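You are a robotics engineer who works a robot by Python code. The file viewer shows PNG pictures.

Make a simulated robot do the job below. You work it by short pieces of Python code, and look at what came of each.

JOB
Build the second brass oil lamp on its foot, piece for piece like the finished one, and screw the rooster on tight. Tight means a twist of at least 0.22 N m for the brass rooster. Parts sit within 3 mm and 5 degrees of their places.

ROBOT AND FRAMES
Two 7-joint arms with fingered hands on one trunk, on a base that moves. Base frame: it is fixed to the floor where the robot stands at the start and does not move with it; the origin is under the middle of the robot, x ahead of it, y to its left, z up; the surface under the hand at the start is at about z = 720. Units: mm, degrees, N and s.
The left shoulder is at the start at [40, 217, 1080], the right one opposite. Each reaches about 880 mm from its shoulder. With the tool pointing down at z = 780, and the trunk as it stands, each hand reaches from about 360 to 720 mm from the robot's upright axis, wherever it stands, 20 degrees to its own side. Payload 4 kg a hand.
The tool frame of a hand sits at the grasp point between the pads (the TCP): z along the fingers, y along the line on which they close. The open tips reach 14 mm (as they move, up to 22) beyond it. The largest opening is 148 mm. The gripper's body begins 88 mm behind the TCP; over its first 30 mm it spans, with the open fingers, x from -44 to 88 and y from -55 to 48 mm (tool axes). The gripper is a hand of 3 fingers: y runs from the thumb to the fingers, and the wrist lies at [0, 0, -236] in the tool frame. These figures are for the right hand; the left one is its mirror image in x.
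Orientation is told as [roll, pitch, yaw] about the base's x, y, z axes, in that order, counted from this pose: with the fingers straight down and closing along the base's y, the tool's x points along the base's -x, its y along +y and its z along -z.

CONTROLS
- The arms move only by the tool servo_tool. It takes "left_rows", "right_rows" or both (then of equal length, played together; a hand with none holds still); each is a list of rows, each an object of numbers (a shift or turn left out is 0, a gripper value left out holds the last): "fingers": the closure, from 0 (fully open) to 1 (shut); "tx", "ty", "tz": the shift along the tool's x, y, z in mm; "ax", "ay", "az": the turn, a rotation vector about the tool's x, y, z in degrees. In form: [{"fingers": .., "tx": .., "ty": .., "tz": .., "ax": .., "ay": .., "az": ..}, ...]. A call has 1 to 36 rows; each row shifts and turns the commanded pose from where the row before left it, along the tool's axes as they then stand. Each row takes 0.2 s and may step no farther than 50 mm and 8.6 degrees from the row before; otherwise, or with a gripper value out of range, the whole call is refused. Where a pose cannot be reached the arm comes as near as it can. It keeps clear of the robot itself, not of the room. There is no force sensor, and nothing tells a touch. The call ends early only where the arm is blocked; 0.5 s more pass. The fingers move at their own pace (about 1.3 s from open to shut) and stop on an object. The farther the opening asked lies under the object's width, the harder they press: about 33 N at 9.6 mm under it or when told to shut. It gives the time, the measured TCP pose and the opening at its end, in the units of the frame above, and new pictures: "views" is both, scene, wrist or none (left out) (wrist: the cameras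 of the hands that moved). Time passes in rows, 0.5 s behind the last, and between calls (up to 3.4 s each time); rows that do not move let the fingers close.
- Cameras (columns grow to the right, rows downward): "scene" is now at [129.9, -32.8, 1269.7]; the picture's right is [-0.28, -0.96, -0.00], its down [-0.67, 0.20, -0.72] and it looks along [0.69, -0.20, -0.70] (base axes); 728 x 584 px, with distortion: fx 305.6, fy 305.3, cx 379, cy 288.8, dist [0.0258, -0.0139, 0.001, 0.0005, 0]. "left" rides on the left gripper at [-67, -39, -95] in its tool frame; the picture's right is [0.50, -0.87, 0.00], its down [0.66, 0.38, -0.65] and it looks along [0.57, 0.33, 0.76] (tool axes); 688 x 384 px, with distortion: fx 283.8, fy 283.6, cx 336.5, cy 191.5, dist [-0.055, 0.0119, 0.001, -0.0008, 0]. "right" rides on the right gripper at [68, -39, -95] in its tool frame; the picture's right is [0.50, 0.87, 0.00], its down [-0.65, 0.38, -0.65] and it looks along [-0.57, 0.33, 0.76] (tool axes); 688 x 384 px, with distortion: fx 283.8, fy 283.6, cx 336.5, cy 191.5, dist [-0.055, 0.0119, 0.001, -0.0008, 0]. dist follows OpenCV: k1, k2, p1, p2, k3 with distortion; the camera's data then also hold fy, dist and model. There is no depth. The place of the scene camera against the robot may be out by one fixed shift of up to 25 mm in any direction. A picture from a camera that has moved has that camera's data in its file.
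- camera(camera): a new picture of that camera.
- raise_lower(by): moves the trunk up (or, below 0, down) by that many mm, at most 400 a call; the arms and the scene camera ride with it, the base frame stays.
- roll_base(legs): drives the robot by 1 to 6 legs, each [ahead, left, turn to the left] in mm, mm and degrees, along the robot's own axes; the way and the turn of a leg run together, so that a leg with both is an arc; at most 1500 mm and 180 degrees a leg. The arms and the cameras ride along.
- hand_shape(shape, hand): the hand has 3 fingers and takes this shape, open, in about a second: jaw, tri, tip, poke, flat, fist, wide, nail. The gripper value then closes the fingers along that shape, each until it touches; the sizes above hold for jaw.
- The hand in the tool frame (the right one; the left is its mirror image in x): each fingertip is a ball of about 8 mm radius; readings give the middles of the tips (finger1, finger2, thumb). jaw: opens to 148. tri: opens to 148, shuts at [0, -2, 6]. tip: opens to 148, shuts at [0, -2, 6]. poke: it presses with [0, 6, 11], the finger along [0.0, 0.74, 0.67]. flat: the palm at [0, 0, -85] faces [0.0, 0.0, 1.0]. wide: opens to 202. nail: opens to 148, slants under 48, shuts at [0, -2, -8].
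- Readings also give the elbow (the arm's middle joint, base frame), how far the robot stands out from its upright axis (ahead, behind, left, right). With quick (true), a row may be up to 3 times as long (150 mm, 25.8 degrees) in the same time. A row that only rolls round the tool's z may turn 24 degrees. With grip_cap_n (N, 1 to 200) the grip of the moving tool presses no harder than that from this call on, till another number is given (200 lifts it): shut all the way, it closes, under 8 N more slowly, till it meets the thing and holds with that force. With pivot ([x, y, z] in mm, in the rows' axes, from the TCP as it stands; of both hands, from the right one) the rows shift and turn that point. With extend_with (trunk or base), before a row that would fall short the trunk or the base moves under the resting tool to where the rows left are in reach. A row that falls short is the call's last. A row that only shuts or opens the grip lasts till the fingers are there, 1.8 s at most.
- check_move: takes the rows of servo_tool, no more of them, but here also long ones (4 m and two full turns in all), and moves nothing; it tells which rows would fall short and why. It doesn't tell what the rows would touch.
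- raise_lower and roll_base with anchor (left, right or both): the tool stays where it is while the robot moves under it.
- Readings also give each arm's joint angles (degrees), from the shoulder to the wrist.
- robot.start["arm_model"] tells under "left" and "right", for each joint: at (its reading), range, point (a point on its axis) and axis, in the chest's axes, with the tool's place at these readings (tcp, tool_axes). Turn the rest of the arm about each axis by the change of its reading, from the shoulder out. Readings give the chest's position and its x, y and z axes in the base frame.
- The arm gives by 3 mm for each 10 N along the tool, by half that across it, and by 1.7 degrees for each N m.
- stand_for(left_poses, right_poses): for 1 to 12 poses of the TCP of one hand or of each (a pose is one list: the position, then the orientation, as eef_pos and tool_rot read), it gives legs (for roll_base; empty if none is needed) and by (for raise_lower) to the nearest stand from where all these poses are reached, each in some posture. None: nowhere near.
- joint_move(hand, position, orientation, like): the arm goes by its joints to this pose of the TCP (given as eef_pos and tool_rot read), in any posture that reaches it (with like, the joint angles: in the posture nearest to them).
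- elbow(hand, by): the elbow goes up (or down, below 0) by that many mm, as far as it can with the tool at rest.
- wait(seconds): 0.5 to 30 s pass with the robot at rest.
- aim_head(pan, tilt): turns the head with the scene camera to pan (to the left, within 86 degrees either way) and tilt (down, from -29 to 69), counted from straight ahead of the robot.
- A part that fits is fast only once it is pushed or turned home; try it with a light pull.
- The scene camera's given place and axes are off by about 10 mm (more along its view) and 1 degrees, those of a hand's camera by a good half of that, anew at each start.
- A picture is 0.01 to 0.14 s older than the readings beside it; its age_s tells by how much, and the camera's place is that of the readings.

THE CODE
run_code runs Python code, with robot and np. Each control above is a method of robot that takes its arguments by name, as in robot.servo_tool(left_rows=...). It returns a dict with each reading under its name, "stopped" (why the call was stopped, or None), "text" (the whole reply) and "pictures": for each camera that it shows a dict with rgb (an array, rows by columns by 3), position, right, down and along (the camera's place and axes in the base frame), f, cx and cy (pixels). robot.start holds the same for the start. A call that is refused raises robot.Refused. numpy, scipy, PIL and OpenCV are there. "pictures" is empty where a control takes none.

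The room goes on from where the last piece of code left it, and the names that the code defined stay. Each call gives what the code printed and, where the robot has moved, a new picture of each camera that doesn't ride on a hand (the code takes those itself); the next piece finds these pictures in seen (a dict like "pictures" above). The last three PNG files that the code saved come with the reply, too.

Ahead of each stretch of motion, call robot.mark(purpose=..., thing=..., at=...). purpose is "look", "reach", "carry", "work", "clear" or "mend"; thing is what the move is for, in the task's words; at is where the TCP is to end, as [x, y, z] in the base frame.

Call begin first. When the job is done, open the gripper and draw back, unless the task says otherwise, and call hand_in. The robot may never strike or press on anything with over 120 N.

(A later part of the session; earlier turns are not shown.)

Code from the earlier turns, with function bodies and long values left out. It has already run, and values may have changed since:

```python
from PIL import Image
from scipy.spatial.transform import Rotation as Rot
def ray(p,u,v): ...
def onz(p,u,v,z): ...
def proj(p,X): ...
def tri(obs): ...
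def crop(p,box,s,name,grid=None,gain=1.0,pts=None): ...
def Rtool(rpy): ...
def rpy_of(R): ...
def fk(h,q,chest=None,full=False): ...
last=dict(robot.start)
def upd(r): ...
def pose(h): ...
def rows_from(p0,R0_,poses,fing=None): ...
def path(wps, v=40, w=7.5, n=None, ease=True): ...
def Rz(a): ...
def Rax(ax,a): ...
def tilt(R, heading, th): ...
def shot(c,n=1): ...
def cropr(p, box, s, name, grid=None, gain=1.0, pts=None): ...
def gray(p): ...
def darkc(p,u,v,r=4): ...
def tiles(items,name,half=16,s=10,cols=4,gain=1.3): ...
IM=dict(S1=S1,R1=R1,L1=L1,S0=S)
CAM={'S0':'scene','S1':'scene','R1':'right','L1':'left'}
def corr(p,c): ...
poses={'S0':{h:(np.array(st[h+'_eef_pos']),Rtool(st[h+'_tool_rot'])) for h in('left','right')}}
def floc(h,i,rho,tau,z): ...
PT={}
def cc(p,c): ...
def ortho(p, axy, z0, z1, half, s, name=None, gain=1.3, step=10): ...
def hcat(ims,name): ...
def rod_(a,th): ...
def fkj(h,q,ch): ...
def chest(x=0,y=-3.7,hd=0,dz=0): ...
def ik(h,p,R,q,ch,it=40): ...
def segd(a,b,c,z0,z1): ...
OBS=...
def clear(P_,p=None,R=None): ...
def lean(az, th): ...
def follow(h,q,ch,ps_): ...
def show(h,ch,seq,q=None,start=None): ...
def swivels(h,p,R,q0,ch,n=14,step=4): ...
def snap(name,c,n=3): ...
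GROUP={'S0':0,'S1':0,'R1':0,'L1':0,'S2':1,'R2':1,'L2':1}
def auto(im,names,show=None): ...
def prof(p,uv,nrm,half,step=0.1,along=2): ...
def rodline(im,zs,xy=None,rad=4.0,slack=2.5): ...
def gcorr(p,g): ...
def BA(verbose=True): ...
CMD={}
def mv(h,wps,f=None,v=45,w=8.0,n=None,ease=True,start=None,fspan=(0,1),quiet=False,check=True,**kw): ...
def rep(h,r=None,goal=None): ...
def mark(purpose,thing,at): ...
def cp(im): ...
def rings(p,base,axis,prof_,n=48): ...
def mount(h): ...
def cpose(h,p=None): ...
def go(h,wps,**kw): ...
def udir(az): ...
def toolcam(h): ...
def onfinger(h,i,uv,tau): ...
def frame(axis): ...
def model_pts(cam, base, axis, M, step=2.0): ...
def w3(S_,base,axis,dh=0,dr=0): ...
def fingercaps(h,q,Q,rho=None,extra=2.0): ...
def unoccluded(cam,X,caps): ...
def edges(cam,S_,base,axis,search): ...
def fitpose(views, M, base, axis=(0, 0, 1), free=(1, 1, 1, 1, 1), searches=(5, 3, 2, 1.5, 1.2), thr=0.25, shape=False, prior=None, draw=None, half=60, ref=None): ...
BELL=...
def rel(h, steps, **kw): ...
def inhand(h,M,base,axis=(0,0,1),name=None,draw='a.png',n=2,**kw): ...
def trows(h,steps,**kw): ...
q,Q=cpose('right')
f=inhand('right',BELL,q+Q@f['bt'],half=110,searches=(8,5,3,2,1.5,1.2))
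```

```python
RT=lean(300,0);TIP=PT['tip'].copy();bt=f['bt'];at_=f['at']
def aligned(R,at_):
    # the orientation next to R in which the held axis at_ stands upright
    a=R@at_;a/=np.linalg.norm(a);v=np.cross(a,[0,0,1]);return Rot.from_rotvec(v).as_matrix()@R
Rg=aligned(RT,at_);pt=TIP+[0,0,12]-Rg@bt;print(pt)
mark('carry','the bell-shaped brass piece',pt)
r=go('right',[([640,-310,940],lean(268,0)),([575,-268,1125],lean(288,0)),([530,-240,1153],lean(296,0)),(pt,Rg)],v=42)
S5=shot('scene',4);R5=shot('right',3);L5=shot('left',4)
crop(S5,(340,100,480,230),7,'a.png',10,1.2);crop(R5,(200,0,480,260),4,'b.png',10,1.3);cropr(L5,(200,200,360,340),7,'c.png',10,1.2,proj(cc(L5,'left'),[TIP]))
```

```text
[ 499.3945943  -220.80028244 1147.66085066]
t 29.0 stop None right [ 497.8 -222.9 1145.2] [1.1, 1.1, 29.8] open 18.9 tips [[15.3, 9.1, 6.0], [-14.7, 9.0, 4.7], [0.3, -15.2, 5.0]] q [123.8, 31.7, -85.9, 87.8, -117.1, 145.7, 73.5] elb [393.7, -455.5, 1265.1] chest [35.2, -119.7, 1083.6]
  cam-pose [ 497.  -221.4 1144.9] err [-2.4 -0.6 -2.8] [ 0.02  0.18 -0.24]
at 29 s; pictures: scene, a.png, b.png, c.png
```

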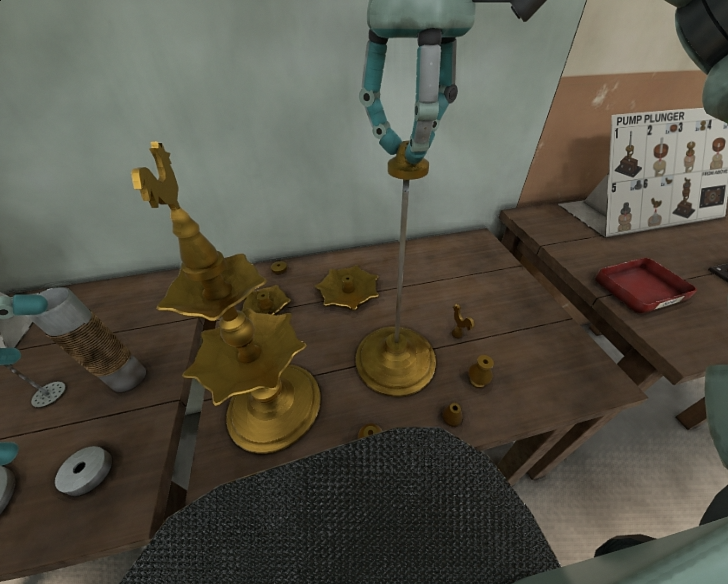

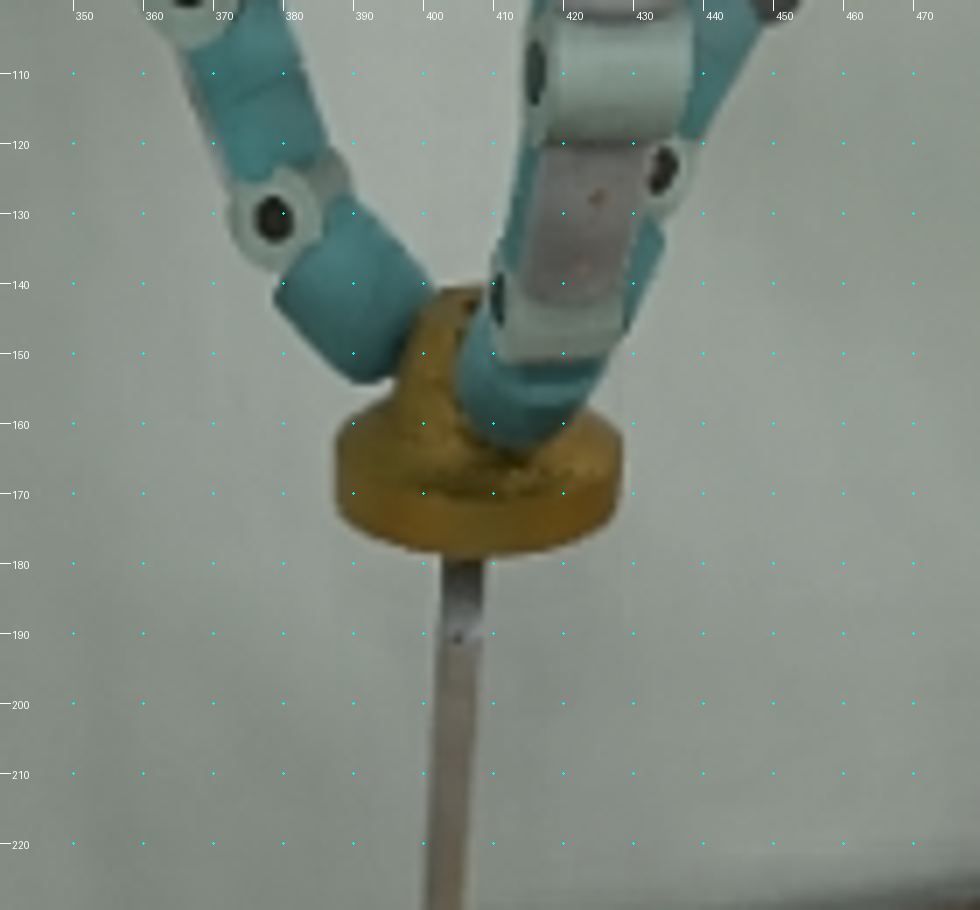

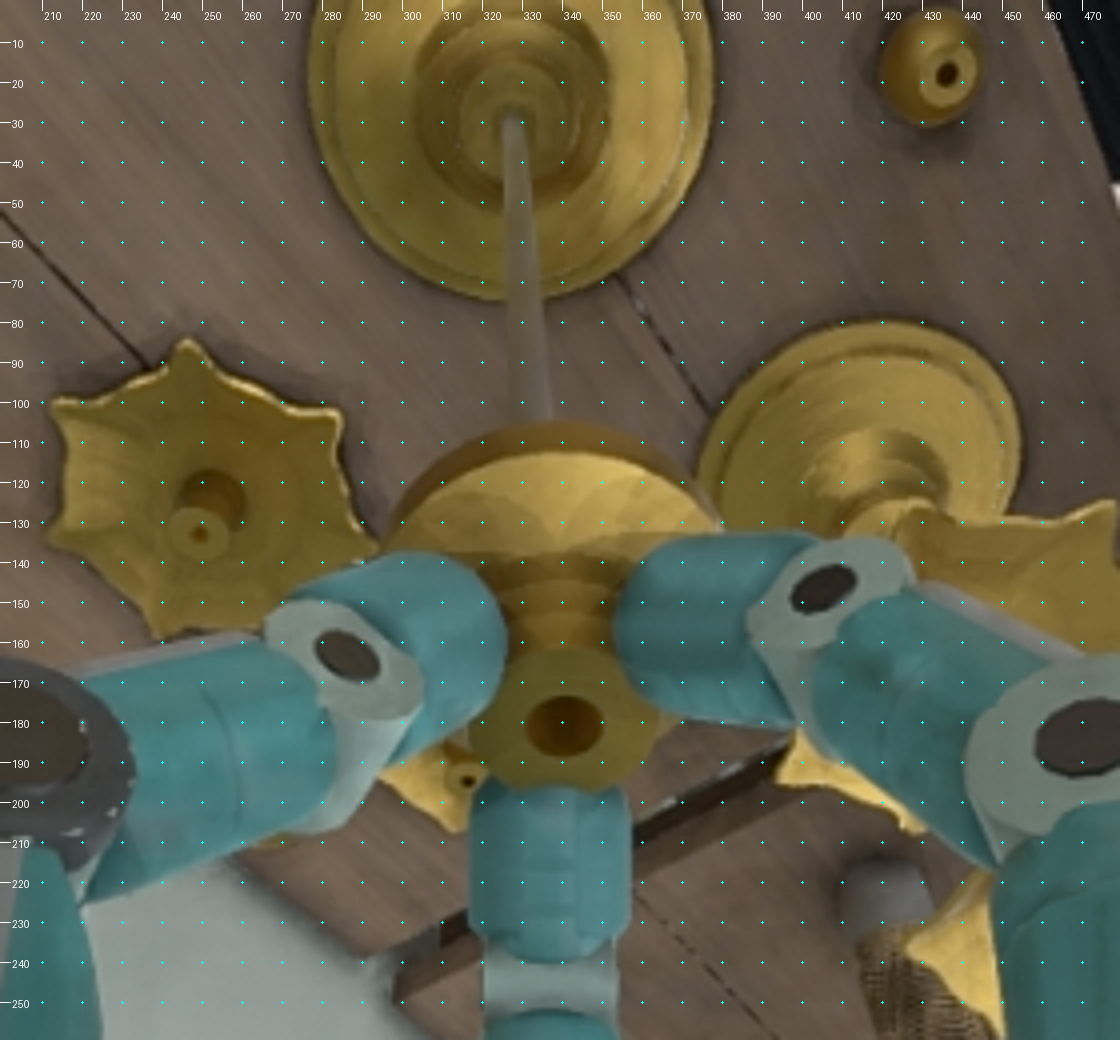

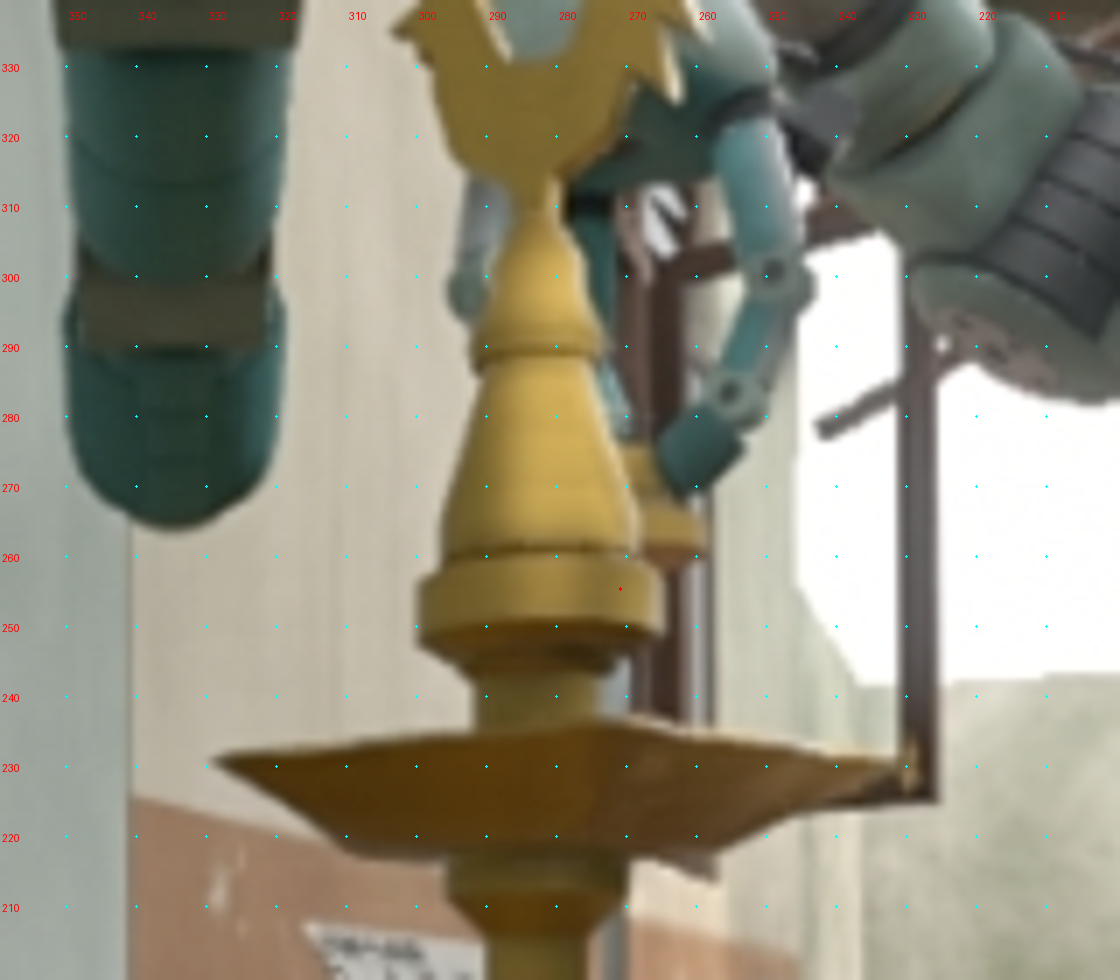

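```python
def rodplane(p,c,zs,slack=3.0,verbose=True):
    IM['_t']=p;CAM['_t']=c;cam=cc(p,c);xy=PT['tip'][:2].copy()
    for it in range(2):
        o=rodline('_t',zs,xy=xy,slack=slack if it==0 else 1.5)
        d=xy-cam['position'][:2];d/=np.linalg.norm(d);e=np.array([-d[1],d[0],0]);dd=np.r_[d,0];lat=[]
        for z,uv,_,w in o:
            o_,r_=ray(cam,*uv);X=o_+r_*((np.r_[xy,0]-o_)@dd)/(r_@dd);lat.append((X[2],(X-np.r_[xy,0])@e))
        lat=np.array(lat);k=np.ones(len(lat),bool)
        for _ in range(3):
            co=np.polyfit(lat[k,0]-1103,lat[k,1],1,w=1/np.hypot(lat[k,0]-cam['position'][2],np.linalg.norm(xy-cam['position'][:2])));rs=lat[:,1]-np.polyval(co,lat[:,0]-1103);k=np.abs(rs)<=max(0.25,2*np.median(np.abs(rs)))
        if it==0: xy=xy+e[:2]*np.median(lat[:,1])
    P0=np.r_[xy,1103]+e*co[1];ax=np.array([0,0,1])+e*co[0];n=np.cross(ax,P0-cam['position']);n/=np.linalg.norm(n)
    if n@e<0:n=-n
    if verbose: print('  rod',c,'at tip',P0[:2].round(2),'lean %.2f'%np.degrees(co[0]),'res',rs.round(2))
    return P0,ax,n,cam
def align(h,M,bt,at_,views,half=110,searches=(8,5,3,2,1.5,1.2),rho=None):
    # views: [(picture, camera, rod heights)], the hand's own camera first
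    q,Q=cpose(h,views[0][0]);caps=fingercaps(h,q,Q,rho);A=[];b=[];t=[];ims=[];base=q+Q@bt;axis=Q@at_;out={}
    for j,(p,c,zs) in enumerate(views):
        P0,ax,n,cam=rodplane(p,c,zs)
        f=fitpose([(cam,caps)],M,base,axis,searches=searches,prior=np.array([3,3,3,2,2]) if j==0 else np.array([2,2,2,1.5,1.5]),draw='_v.png',half=half);ims.append(Image.open('_v.png').copy())
        if j==0: base,axis=f['base'],f['axis'];out['bt']=Q.T@(base-q);out['at']=Q.T@axis
        A.append(n[:2]);b.append((f['base']-P0)@n);t.append(np.degrees(f['axis']@n))
        print('  ',c,'base',f['base'].round(2),'tilt',np.degrees(f['axis'][:2]).round(2),'lat %.2f lat tilt %.2f'%(b[-1],t[-1]),'n',n.round(2),'rms %.2f'%f['rms'],f['n'])
    hcat(ims,'a.png');A=np.array(A);out['off']=np.linalg.lstsq(A,b,rcond=None)[0];out['tilt']=np.linalg.lstsq(A,t,rcond=None)[0];out['base']=base;out['pose']=(q,Q)
    print('offset from rod',out['off'].round(2),'tilt',out['tilt'].round(2),'in tool',out['bt'].round(2),out['at'].round(4));return out
ZS=[900,940,960,980,1000,1015,1030,1045,1060,1075]
a=align('right',BELL,bt,at_,[(R5,'right',[820,860,900,930,960,980,1000,1015,1030,1040]),(S5,'scene',ZS)],half=80)
```

```text
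rod right at tip [ 497.98 -220.32] lean -0.25 res [ 0.08 -0.05 -0.02  0.3   0.01 -0.08  0.19 -0.2   0.01  0.06]
   right base [ 495.78 -220.68 1112.83] tilt [ 0.14 -0.3 ] lat 1.82 lat tilt -0.02 n [-0.89  0.46  0.  ] rms 0.10 [83]
  rod scene at tip [ 498.23 -220.58] lean 0.23 res [ 0.53 -0.57 -0.32  0.06 -0.16  0.06  0.07 -0.06  0.08 -0.05]
   scene base [ 500.43 -222.72 1110.56] tilt [0.22 0.54] lat -1.57 lat tilt 0.35 n [ 0.25  0.97 -0.  ] rms 0.10 [102]
offset from rod [-2.56 -0.97] tilt [0.19 0.31] in tool [2.000e-02 5.700e-01 3.208e+01] [ 0.0231  0.014  -0.9996]
at 29 s; pictures: _v.png, a.png
```

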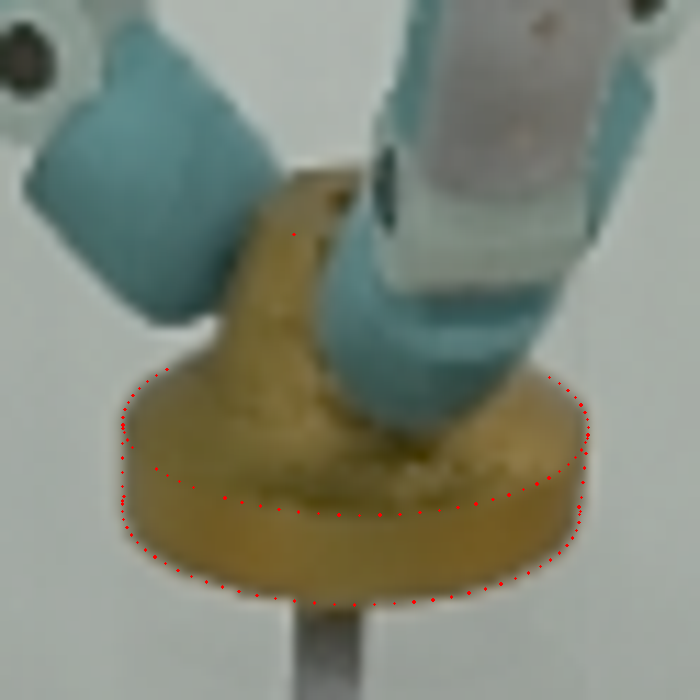

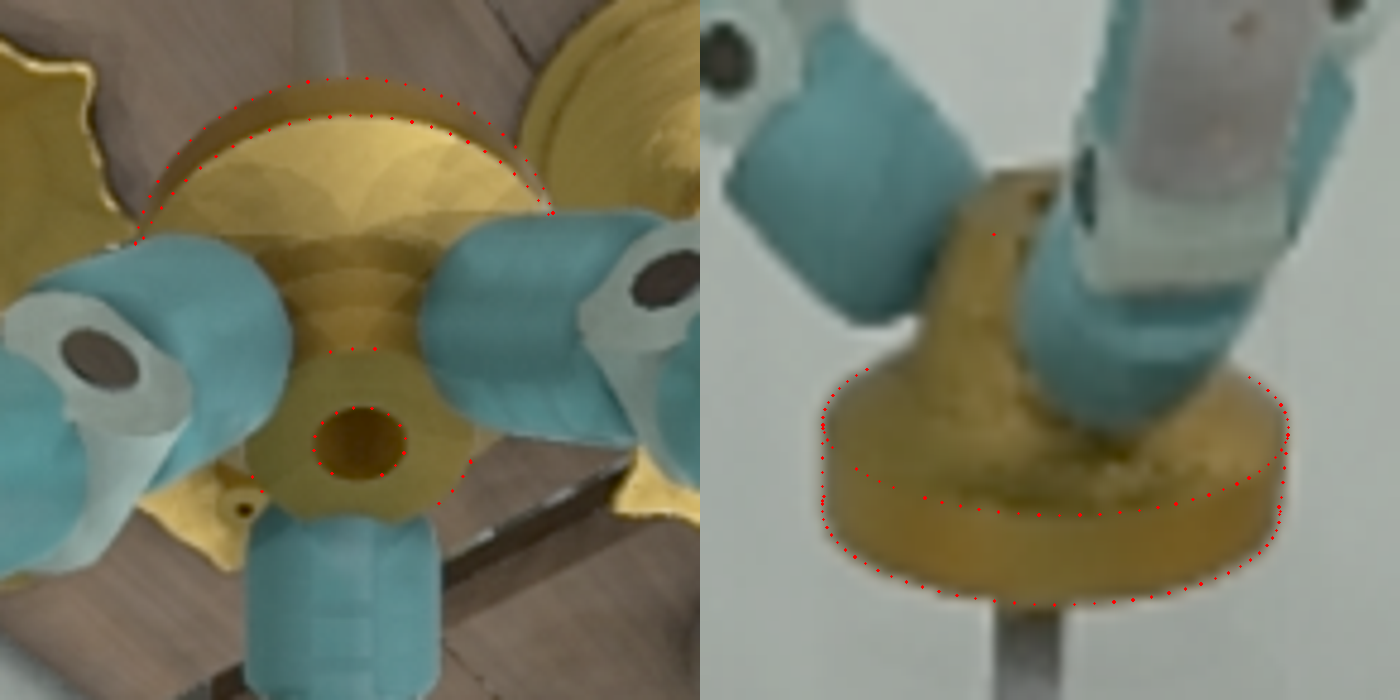

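```python
mark('carry','the bell-shaped brass piece',a['pose'][0]+np.r_[-a['off'],-5])
r=rel('right',[(np.r_[-a['off'],-5],None)])
HZ=[820,860,900,930,960,980,1000,1015,1030]
a=align('right',BELL,a['bt'],a['at'],[(shot('right',2),'right',HZ),(shot('scene',3),'scene',ZS)],half=80)
```

```text
t 29.6 stop None right [ 499.5 -220.7 1141.2] [1.2, 1.4, 29.8] open 18.7 tips [[15.3, 9.1, 6.0], [-14.7, 9.0, 4.7], [0.3, -15.2, 5.0]] q [123.1, 31.7, -85.7, 87.8, -117.2, 145.2, 73.9] elb [394.6, -458.3, 1260.6] chest [35.4, -119.7, 1083.5]
  cam-pose [ 500.  -220.7 1141.2] moved [ 3.   0.7 -3.7]
  rod right at tip [ 498.6  -220.63] lean -0.28 res [-0.59 -0.53 -0.11  0.27  0.14  0.05 -0.06 -0.02 -0.01]
   right base [ 498.69 -220.02 1109.13] tilt [ 0.19 -0.24] lat 0.21 lat tilt 0.00 n [-0.9   0.44  0.  ] rms 0.10 [83]
  rod scene at tip [ 498.29 -220.35] lean 0.39 res [ 0.72 -0.25 -0.14  0.04  0.05  0.02  0.12 -0.05  0.1  -0.14]
   scene base [ 502.5  -221.91 1106.3 ] tilt [0.74 0.35] lat -0.51 lat tilt 0.12 n [ 0.24  0.97 -0.01] rms 0.10 [98]
offset from rod [-0.45 -0.41] tilt [0.05 0.11] in tool [ 0.04  0.52 32.07] [ 0.0233  0.0165 -0.9996]
at 30 s; pictures: scene, _v.png, a.png
```

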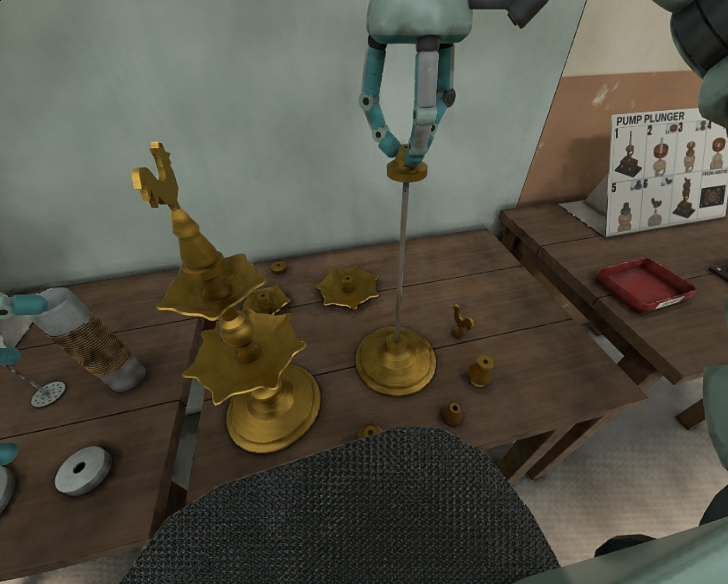

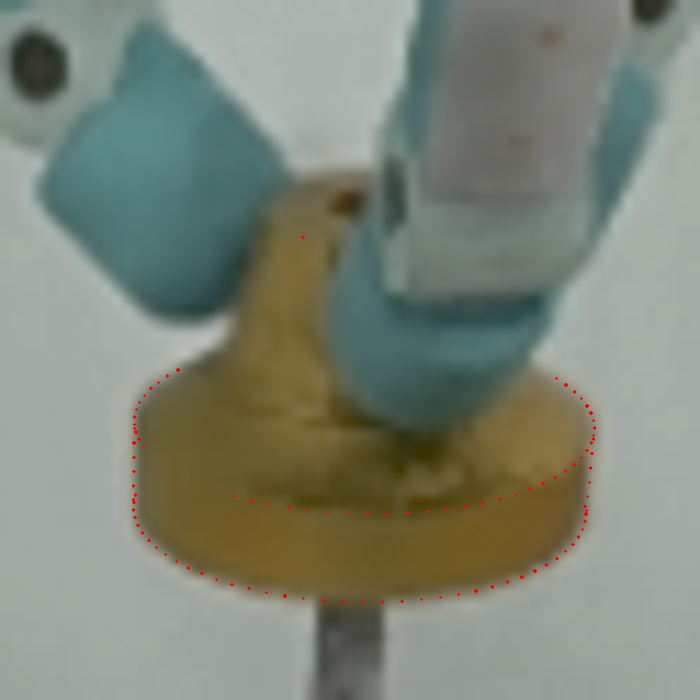

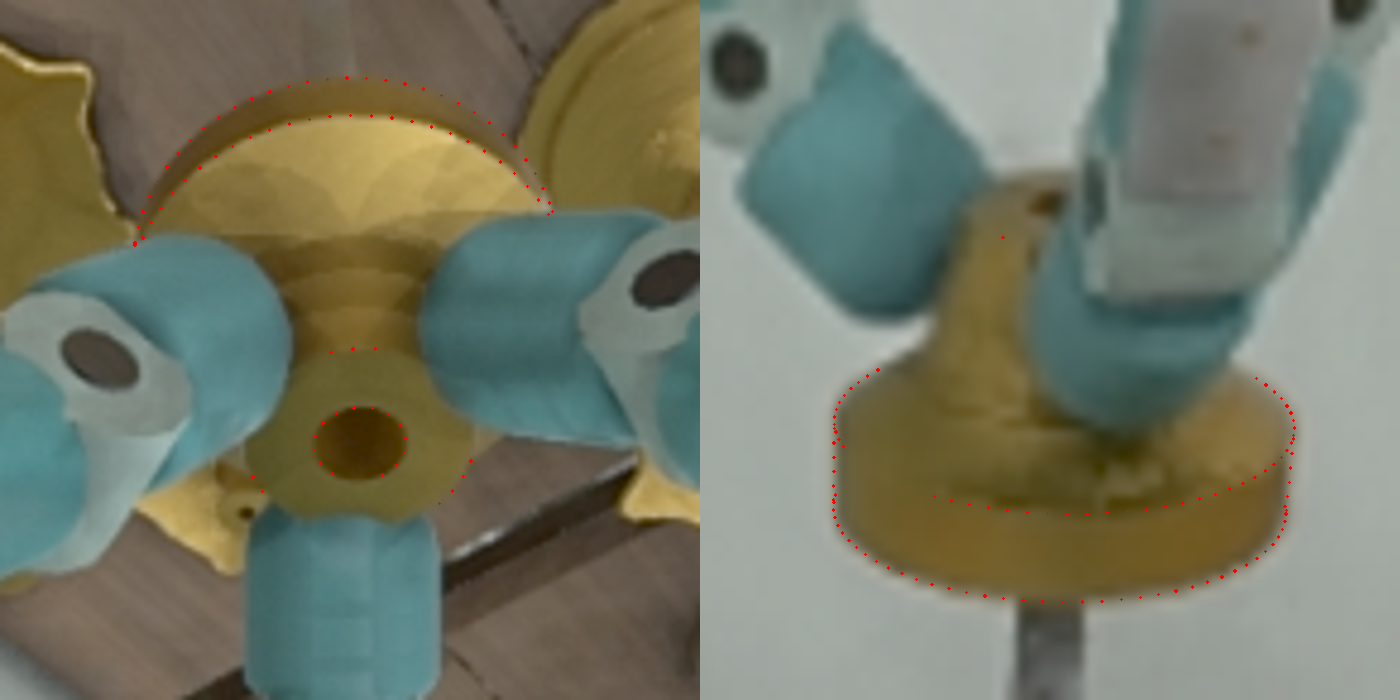

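```python
mark('carry','the bell-shaped brass piece',a['pose'][0]+np.r_[-a['off'],-15])
r=rel('right',[(np.r_[-a['off'],-3],None),([0,0,-3],None),([0,0,-4],None),([0,0,-5],None)])
a=align('right',BELL,a['bt'],a['at'],[(shot('right',2),'right',HZ[:-1]),(shot('scene',3),'scene',ZS[:-1])],half=80)
```

```text
t 30.8 stop None right [ 502.  -221.2 1128.4] [1.2, 1.4, 29.8] open 19.0 tips [[15.3, 9.1, 6.0], [-14.7, 9.0, 4.7], [0.1, -14.3, 4.6]] q [121.1, 32.4, -84.6, 89.8, -117.4, 143.8, 76.0] elb [400.0, -464.9, 1251.3] chest [35.1, -119.6, 1083.6]
  cam-pose [ 500.7 -220.6 1127.9] moved [  0.7   0.1 -13.2]
  rod right at tip [ 498.1  -220.39] lean -0.14 res [-0.04 -0.07  0.03  0.    0.22 -0.12 -0.04  0.47]
   right base [ 499.29 -219.83 1095.74] tilt [ 0.34 -0.35] lat -0.85 lat tilt -0.31 n [-0.9   0.43  0.  ] rms 0.10 [82]
  rod scene at tip [ 498.36 -220.06] lean 0.60 res [ 1.27 -0.09  0.11 -0.16  0.22 -0.14  0.18 -0.12 -0.02]
   scene base [ 504.24 -222.42 1092.89] tilt [ 0.6 -0. ] lat -0.77 lat tilt -0.46 n [ 0.24  0.97 -0.01] rms 0.10 [99]
offset from rod [ 0.51 -0.92] tilt [ 0.11 -0.5 ] in tool [ 0.13  0.67 32.22] [ 0.0213  0.0136 -0.9997]
at 31 s; pictures: scene, _v.png, a.png
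```

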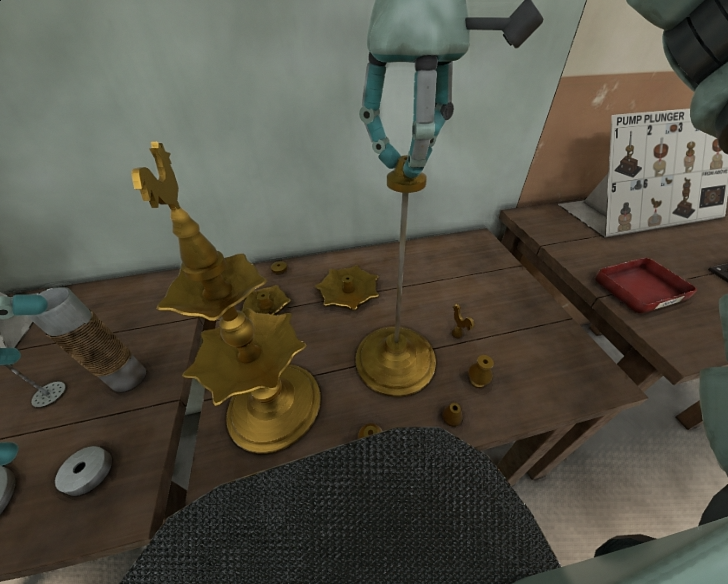

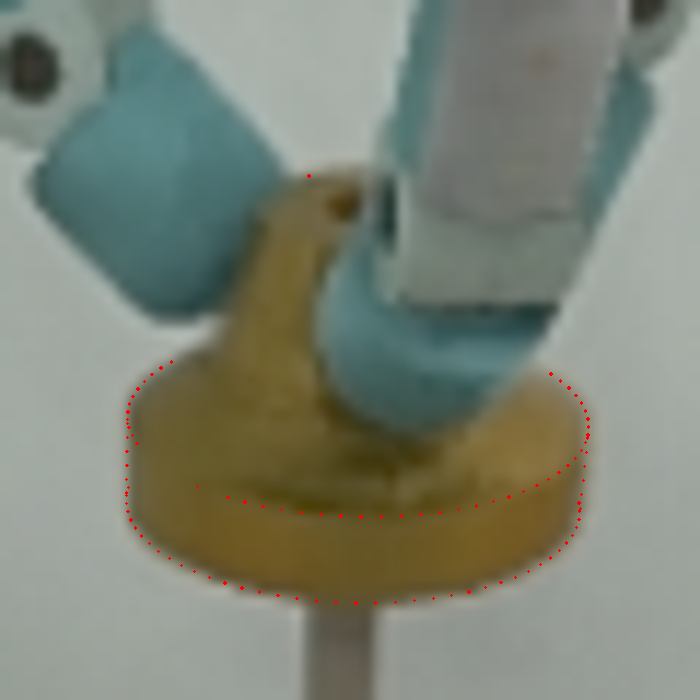

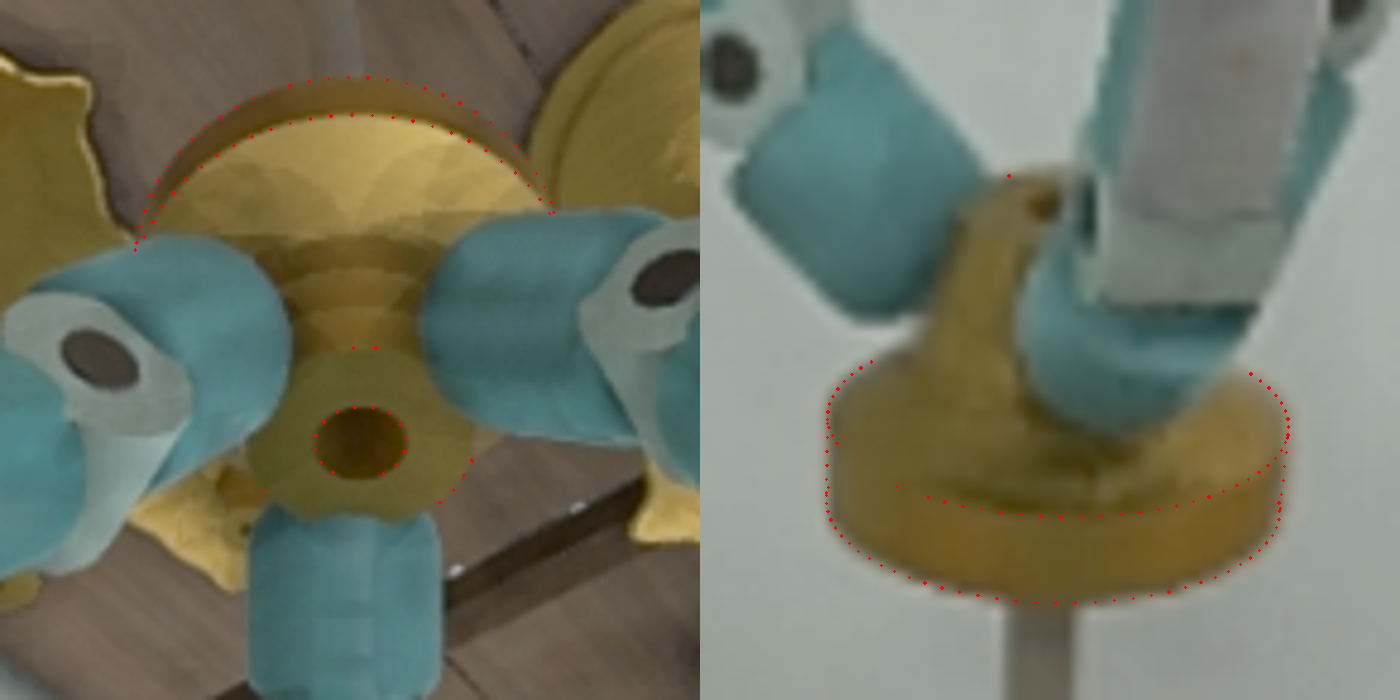

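```python
q,Q=cpose('right');mark('carry','the bell-shaped brass piece',[499.5,-220.5,1028])
# level the hand's small lean on the way down is not needed: the bell itself is upright
r=rel('right',[([-.4,.5,-8],None),([0,0,-12],None),([0,0,-16],None),([0,0,-20],None),([0,0,-20],None),([0,0,-14],None),([0,0,-7],None)])
s=shot('scene',3);crop(s,(340,130,480,290),6,'b.png',10,1.2)
p=shot('right',2);crop(p,(200,0,480,384),3,'c.png',None,1.3)
f=inhand('right',BELL,cpose('right')[0]+cpose('right')[1]@a['bt'],half=80)
```

```text
t 32.7 stop None right [ 500.8 -221.7 1028.5] [1.2, 1.4, 29.7] open 19.1 tips [[15.3, 9.1, 6.0], [-14.2, 9.5, 4.8], [0.1, -14.3, 4.6]] q [107.0, 36.3, -79.8, 102.5, -119.9, 134.5, 88.9] elb [419.1, -479.1, 1176.8] chest [35.8, -119.9, 1083.1]
  cam-pose [ 500.8 -221.  1029.2] moved [  0.1  -0.4 -98.7]
base [ 499.39 -219.98  996.25] tilt [-0.22 -0.29] in tool [2.000e-02 8.600e-01 3.298e+01] [ 0.028   0.0192 -0.9994] sd [0.08 0.09 0.32 0.24 0.31] rms 0.19 [78]
at 33 s; pictures: scene, b.png, c.png, a.png
```

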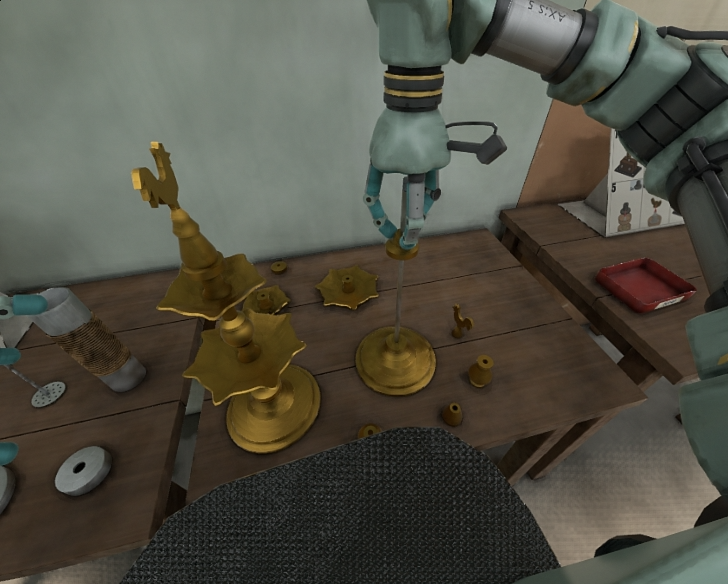

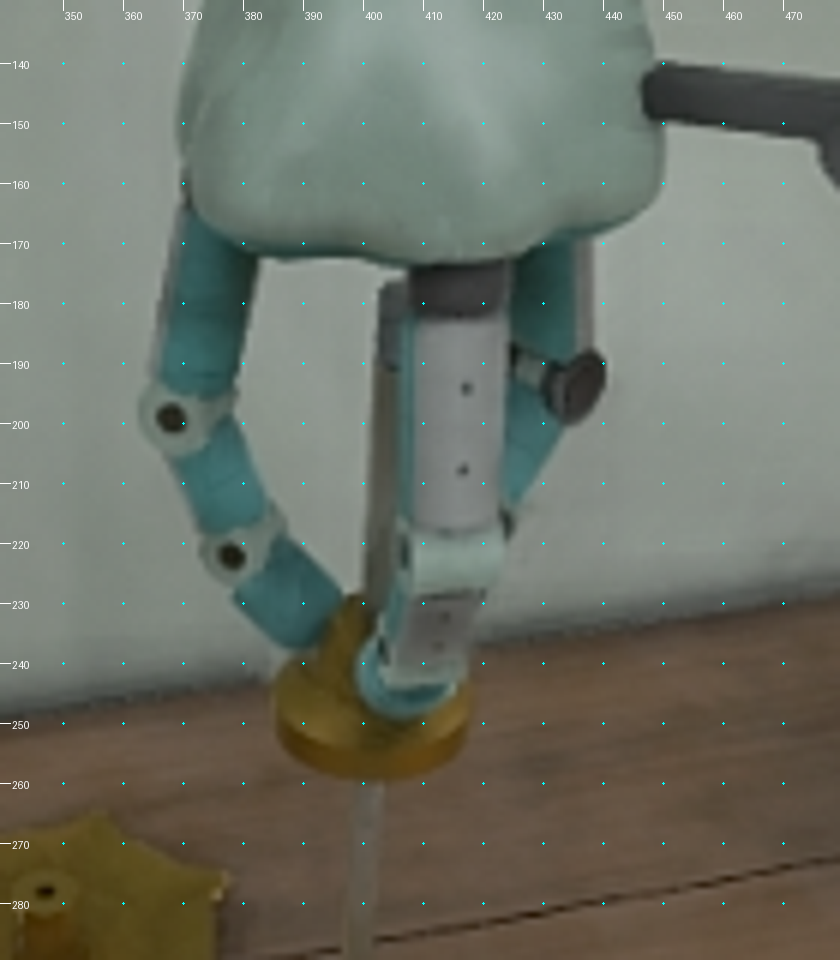

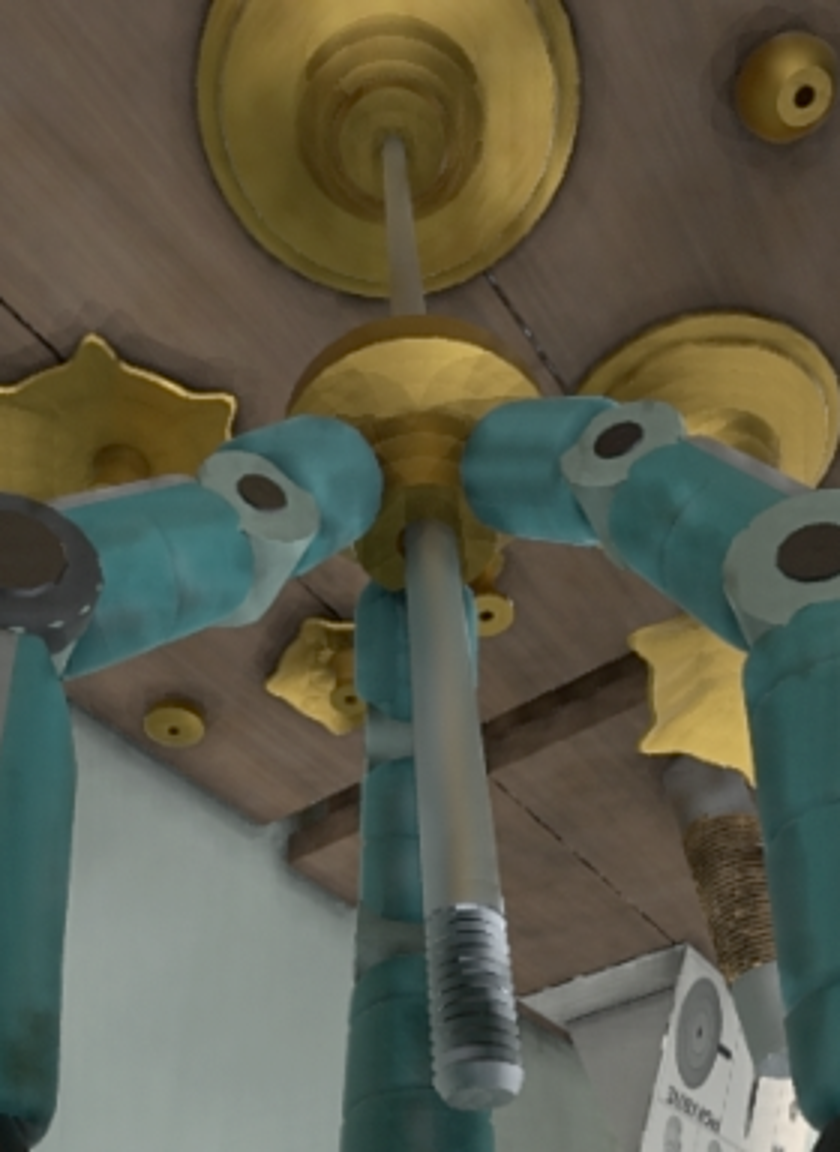

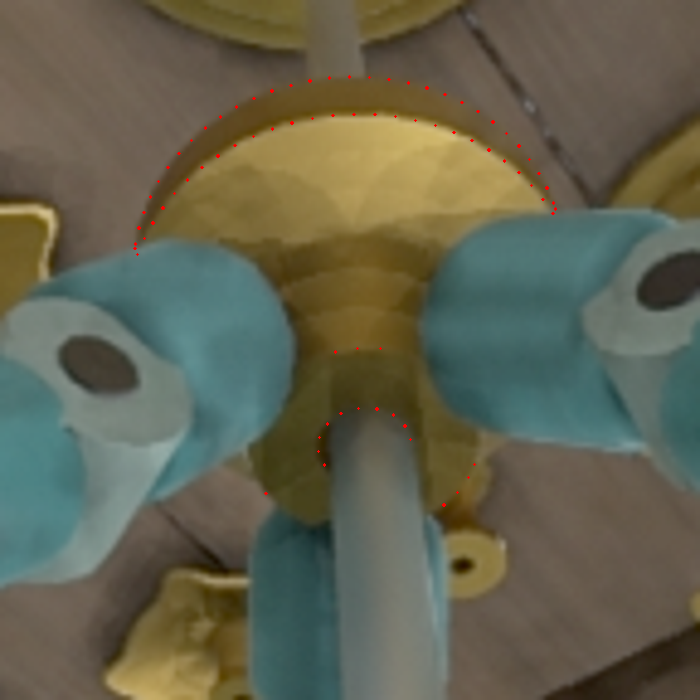

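```python
IM['R6']=p;CAM['R6']='right';GROUP['R6']=1;poses['R6']={k:pose(k) for k in('left','right')}
q,Q=cpose('right')
mark('clear','the bell-shaped brass piece',q+[0,0,-3])
r=trows('right',[([0,0,3],None),([0,0,0],0.72),([0,0,0],None)])
s=shot('scene',3);crop(s,(330,220,470,400),6,'b.png',10,1.2)
p=shot('right',2);crop(p,(200,0,480,384),3,'c.png',None,1.3)
```

```text
t 34.1 stop None right [ 501.9 -219.6 1026.3] [1.1, 1.3, 29.9] open 40.2 tips [[25.0, 15.2, 5.8], [-23.8, 13.6, 6.5], [-0.5, -28.7, 6.2]] q [106.7, 36.2, -79.7, 102.8, -120.0, 134.3, 89.4] elb [424.3, -480.8, 1173.9] chest [36.2, -119.8, 1083.1]
at 34 s; pictures: scene, b.png, c.png
```

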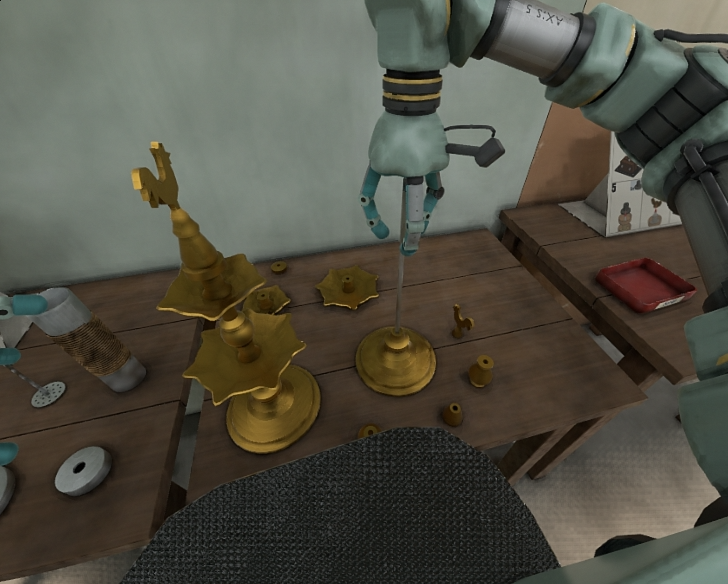

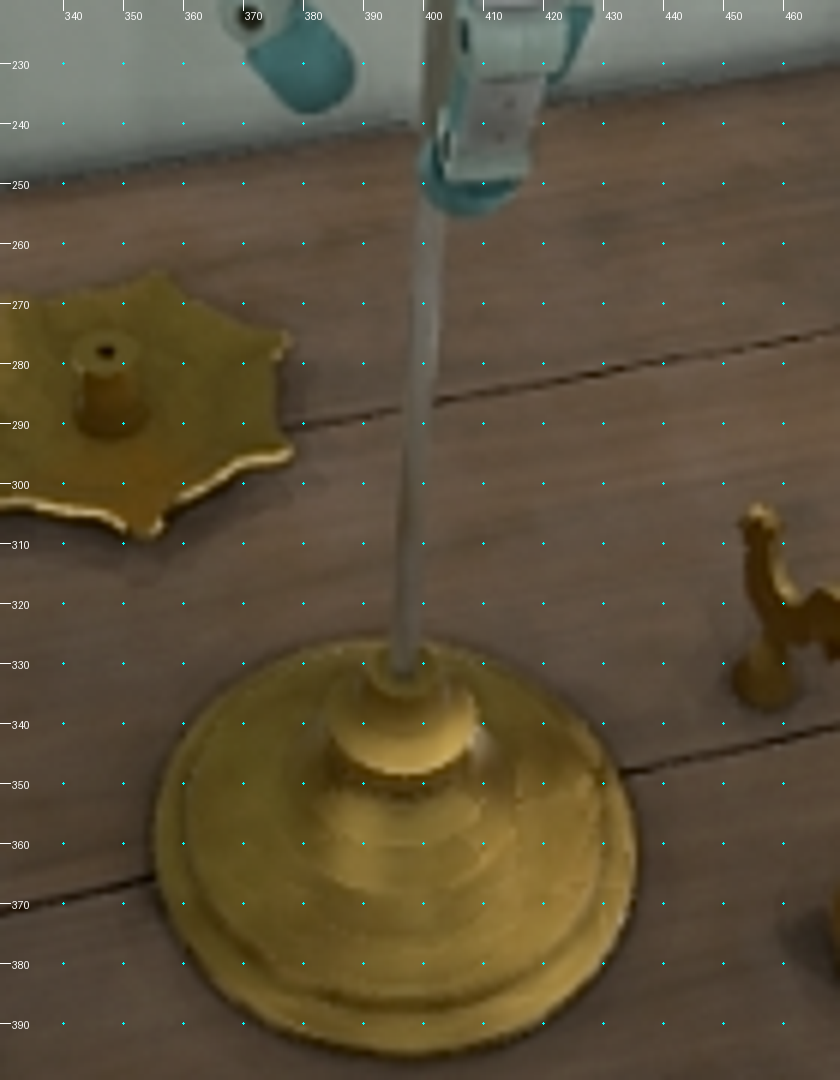

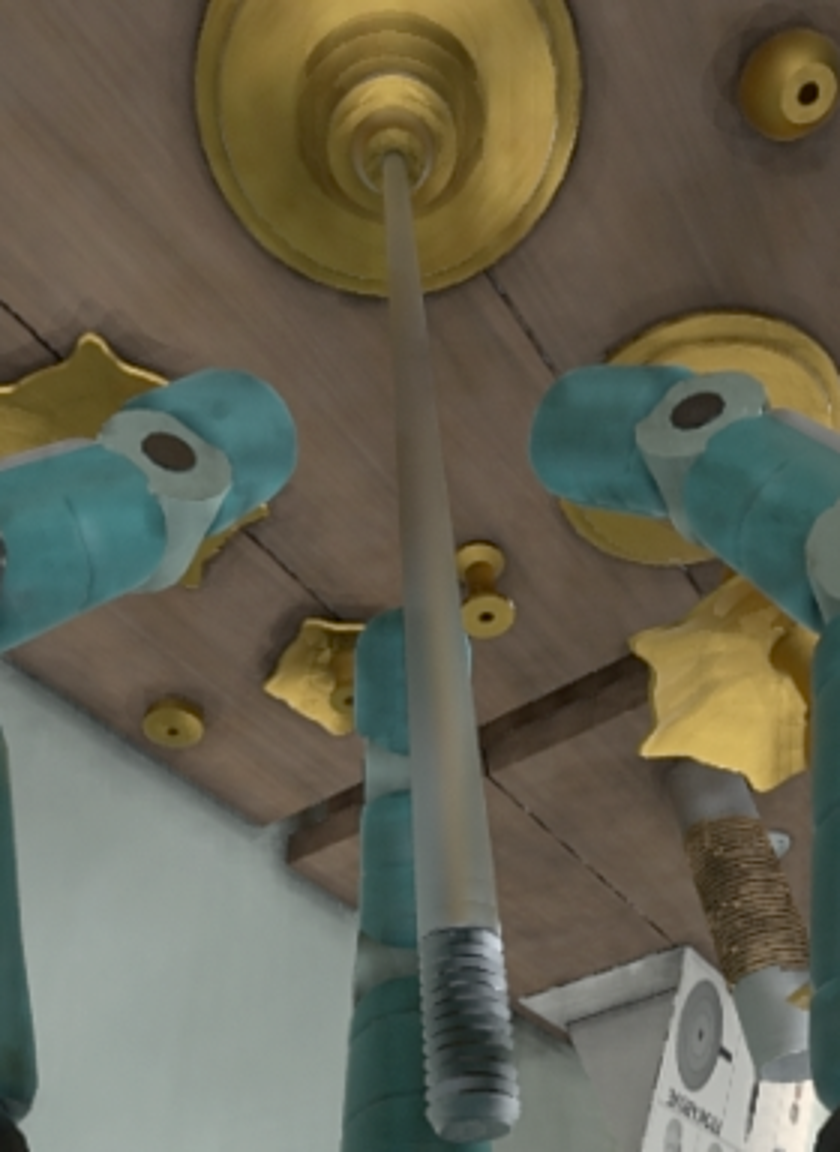

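```python
def handpts(h,q,Q,rho):
    sx=1 if h=='right' else -1
    P_=[(c,r-2) for c,r in fingercaps(h,q,Q,rho)][::2]
    for x in(-34,0,34):
        for y in(-40,0,38):
            for z in(-95,-126): P_.append((q+Q@[x,y,z],10))
    P_+=[(q+Q@[0,0,z],r) for z,r in((-160,42),(-190,48),(-236,62))]+[(q+Q@[sx*70,-40,-100],24)]
    return P_
LOOSE={'rooster':(np.array([548,-366.]),32,720,802),'cone':(PT['cone'][:2],17,720,755),'ball':(PT['ball'][:2],20,720,756),'vase':(PT['vase'][:2],21,720,786),'big':(PT['big'][:2],84,720,738),'spool':(PT['spool'][:2],16,720,772),'small':(PT['small'][:2],60,720,756),'ring':(PT['ring'][:2],21,720,734)}
def preview(h,wps,rho,v=45,w=8,skip=(),start=None,q0=None,ch=None,extra=None):
    p0,R0_=start if start is not None else cpose(h);ps=path([(p0,R0_)]+[(np.array(p,float),R) for p,R in wps],v,w)
    ch=ch or (np.array(last['chest position']),np.array(last['chest axes']).T);o=follow(h,np.array(last[h+'_joint angles']) if q0 is None else q0,ch,ps)
    obs=dict(OBS);obs.update({k:[x] for k,x in LOOSE.items()})
    for i,((q,Q),(j,e,P_)) in enumerate(zip(ps,o)):
        hp=handpts(h,q,Q,rho if np.isscalar(rho) else np.interp(i,[0,len(ps)-1],rho))+([(q+Q@np.array(c),r) for c,r in extra] if extra else []);C=np.array([c for c,_ in hp]);r=np.array([r for _,r in hp]);d={}
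        for n,l in obs.items():
            if n in skip: continue
            d[n]=int(min((np.hypot(np.maximum(np.hypot(C[:,0]-c[0],C[:,1]-c[1])-rr_,0),np.maximum(np.maximum(z0-C[:,2],C[:,2]-z1),0))-r).min() for c,rr_,z0,z1 in l))
        ac=clear(P_)
        print(i,q.round(),'hand',{k:x for k,x in d.items() if x<45},'low',int((C[:,2]-r).min()),'arm',{k:x for k,x in ac.items() if x<70},'q',j.round().astype(int),'e%.0f'%e)
    return o[-1][0]
RB=lean(285,32);q,Q=cpose('right')
vb=np.r_[PT['vase'][:2],720.5]
gv=vb+[0,0,28]-RB@np.array([0,3,6]);pre=gv-RB@np.array([0,0,45]);print(gv,pre)
wps=[(q+60*udir(300)+[0,0,6],Q),(q+115*udir(285)+[0,0,-25],lean(294,10)),(pre+[15,-5,90],lean(287,27)),(pre,RB)]
preview('right',wps,[28,36]);
```

```text
[ 426.16223868 -373.00196505  751.99853078] [ 432.33413259 -396.03578669  790.16069511]
0 [ 516. -237. 1031.] hand {'rod': 8} low 1015 arm {'rod': 57} q [ 108   38  -82   99 -120  135   84] e0
1 [ 532. -277. 1033.] hand {'rod': 28} low 1016 arm {} q [ 110   42  -85   97 -120  134   77] e0
2 [ 532. -317. 1014.] hand {} low 995 arm {} q [ 106   50  -82   98 -118  131   77] e0
3 [ 526. -349.  985.] hand {} low 963 arm {} q [  99   57  -78   99 -115  127   77] e0
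4 [ 503. -372.  956.] hand {} low 932 arm {} q [  93   65  -75  104 -111  121   79] e0
5 [ 475. -390.  927.] hand {} low 900 arm {} q [  85   72  -72  109 -106  114   81] e0
6 [ 451. -400.  891.] hand {} low 862 arm {} q [ 77  78 -71 112 -99 104  83] e0
7 [ 440. -401.  849.] hand {} low 817 arm {} q [ 70  80 -72 113 -95  93  83] e0
8 [ 433. -398.  805.] hand {'rooster': 44, 'vase': 17} low 772 arm {} q [ 64  81 -74 112 -92  84  83] e0
9 [ 432. -396.  790.] hand {'rooster': 37, 'vase': 5} low 756 arm {} q [ 62  80 -75 112 -91  80  83] e0
at 34 s; pictures: none, as the robot has not moved
```

```python
mark('reach','the vase-shaped brass piece',pre)
r=go('right',wps,f=0.62,fspan=(0,.3))
p=shot('right',3);R7=p;crop(p,(0,0,688,384),2,'b.png',None,1.3)
VASE=dict(prof=[(0,15),(4,15),(7,11),(12,16),(17,19.3),(23,20.7),(30,19.5),(40,15.5),(50,11),(56,9.5),(61,15),(65.5,15)],circ=[(65.5,15),(65.5,4.4),(61,15),(0,15),(4,15)],limb=[(10,56)])
c=cc(p,'right');q,Q=cpose('right',p)
S_=model_pts(c,vb,[0,0,1],VASE);uv=proj(c,w3(S_,vb,[0,0,1]));m=uv.mean(0).astype(int)
hcat([crop(p,(m[0]-80,m[1]-80,m[0]+80,m[1]+80),5,None,10,1.5,uv),ortho(c,vb[:2],705,800,35,8,gain=1.5)],'a.png')
```

```text
t 36.7 stop None right [ 435.  -396.8  792.7] [32.2, -0.4, 15.4] open 55.5 tips [[30.4, 17.5, 5.8], [-31.8, 17.3, 6.0], [-0.3, -35.9, 5.7]] q [61.9, 80.4, -75.2, 111.4, -90.7, 80.4, 81.9] elb [232.7, -673.6, 1045.0] chest [35.0, -120.5, 1083.7]
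  cam-pose [ 434.1 -398.   790.8] err [ 1.8 -2.   0.6] [ 0.2  -0.36  0.39]
at 37 s; pictures: scene, b.png, a.png
```

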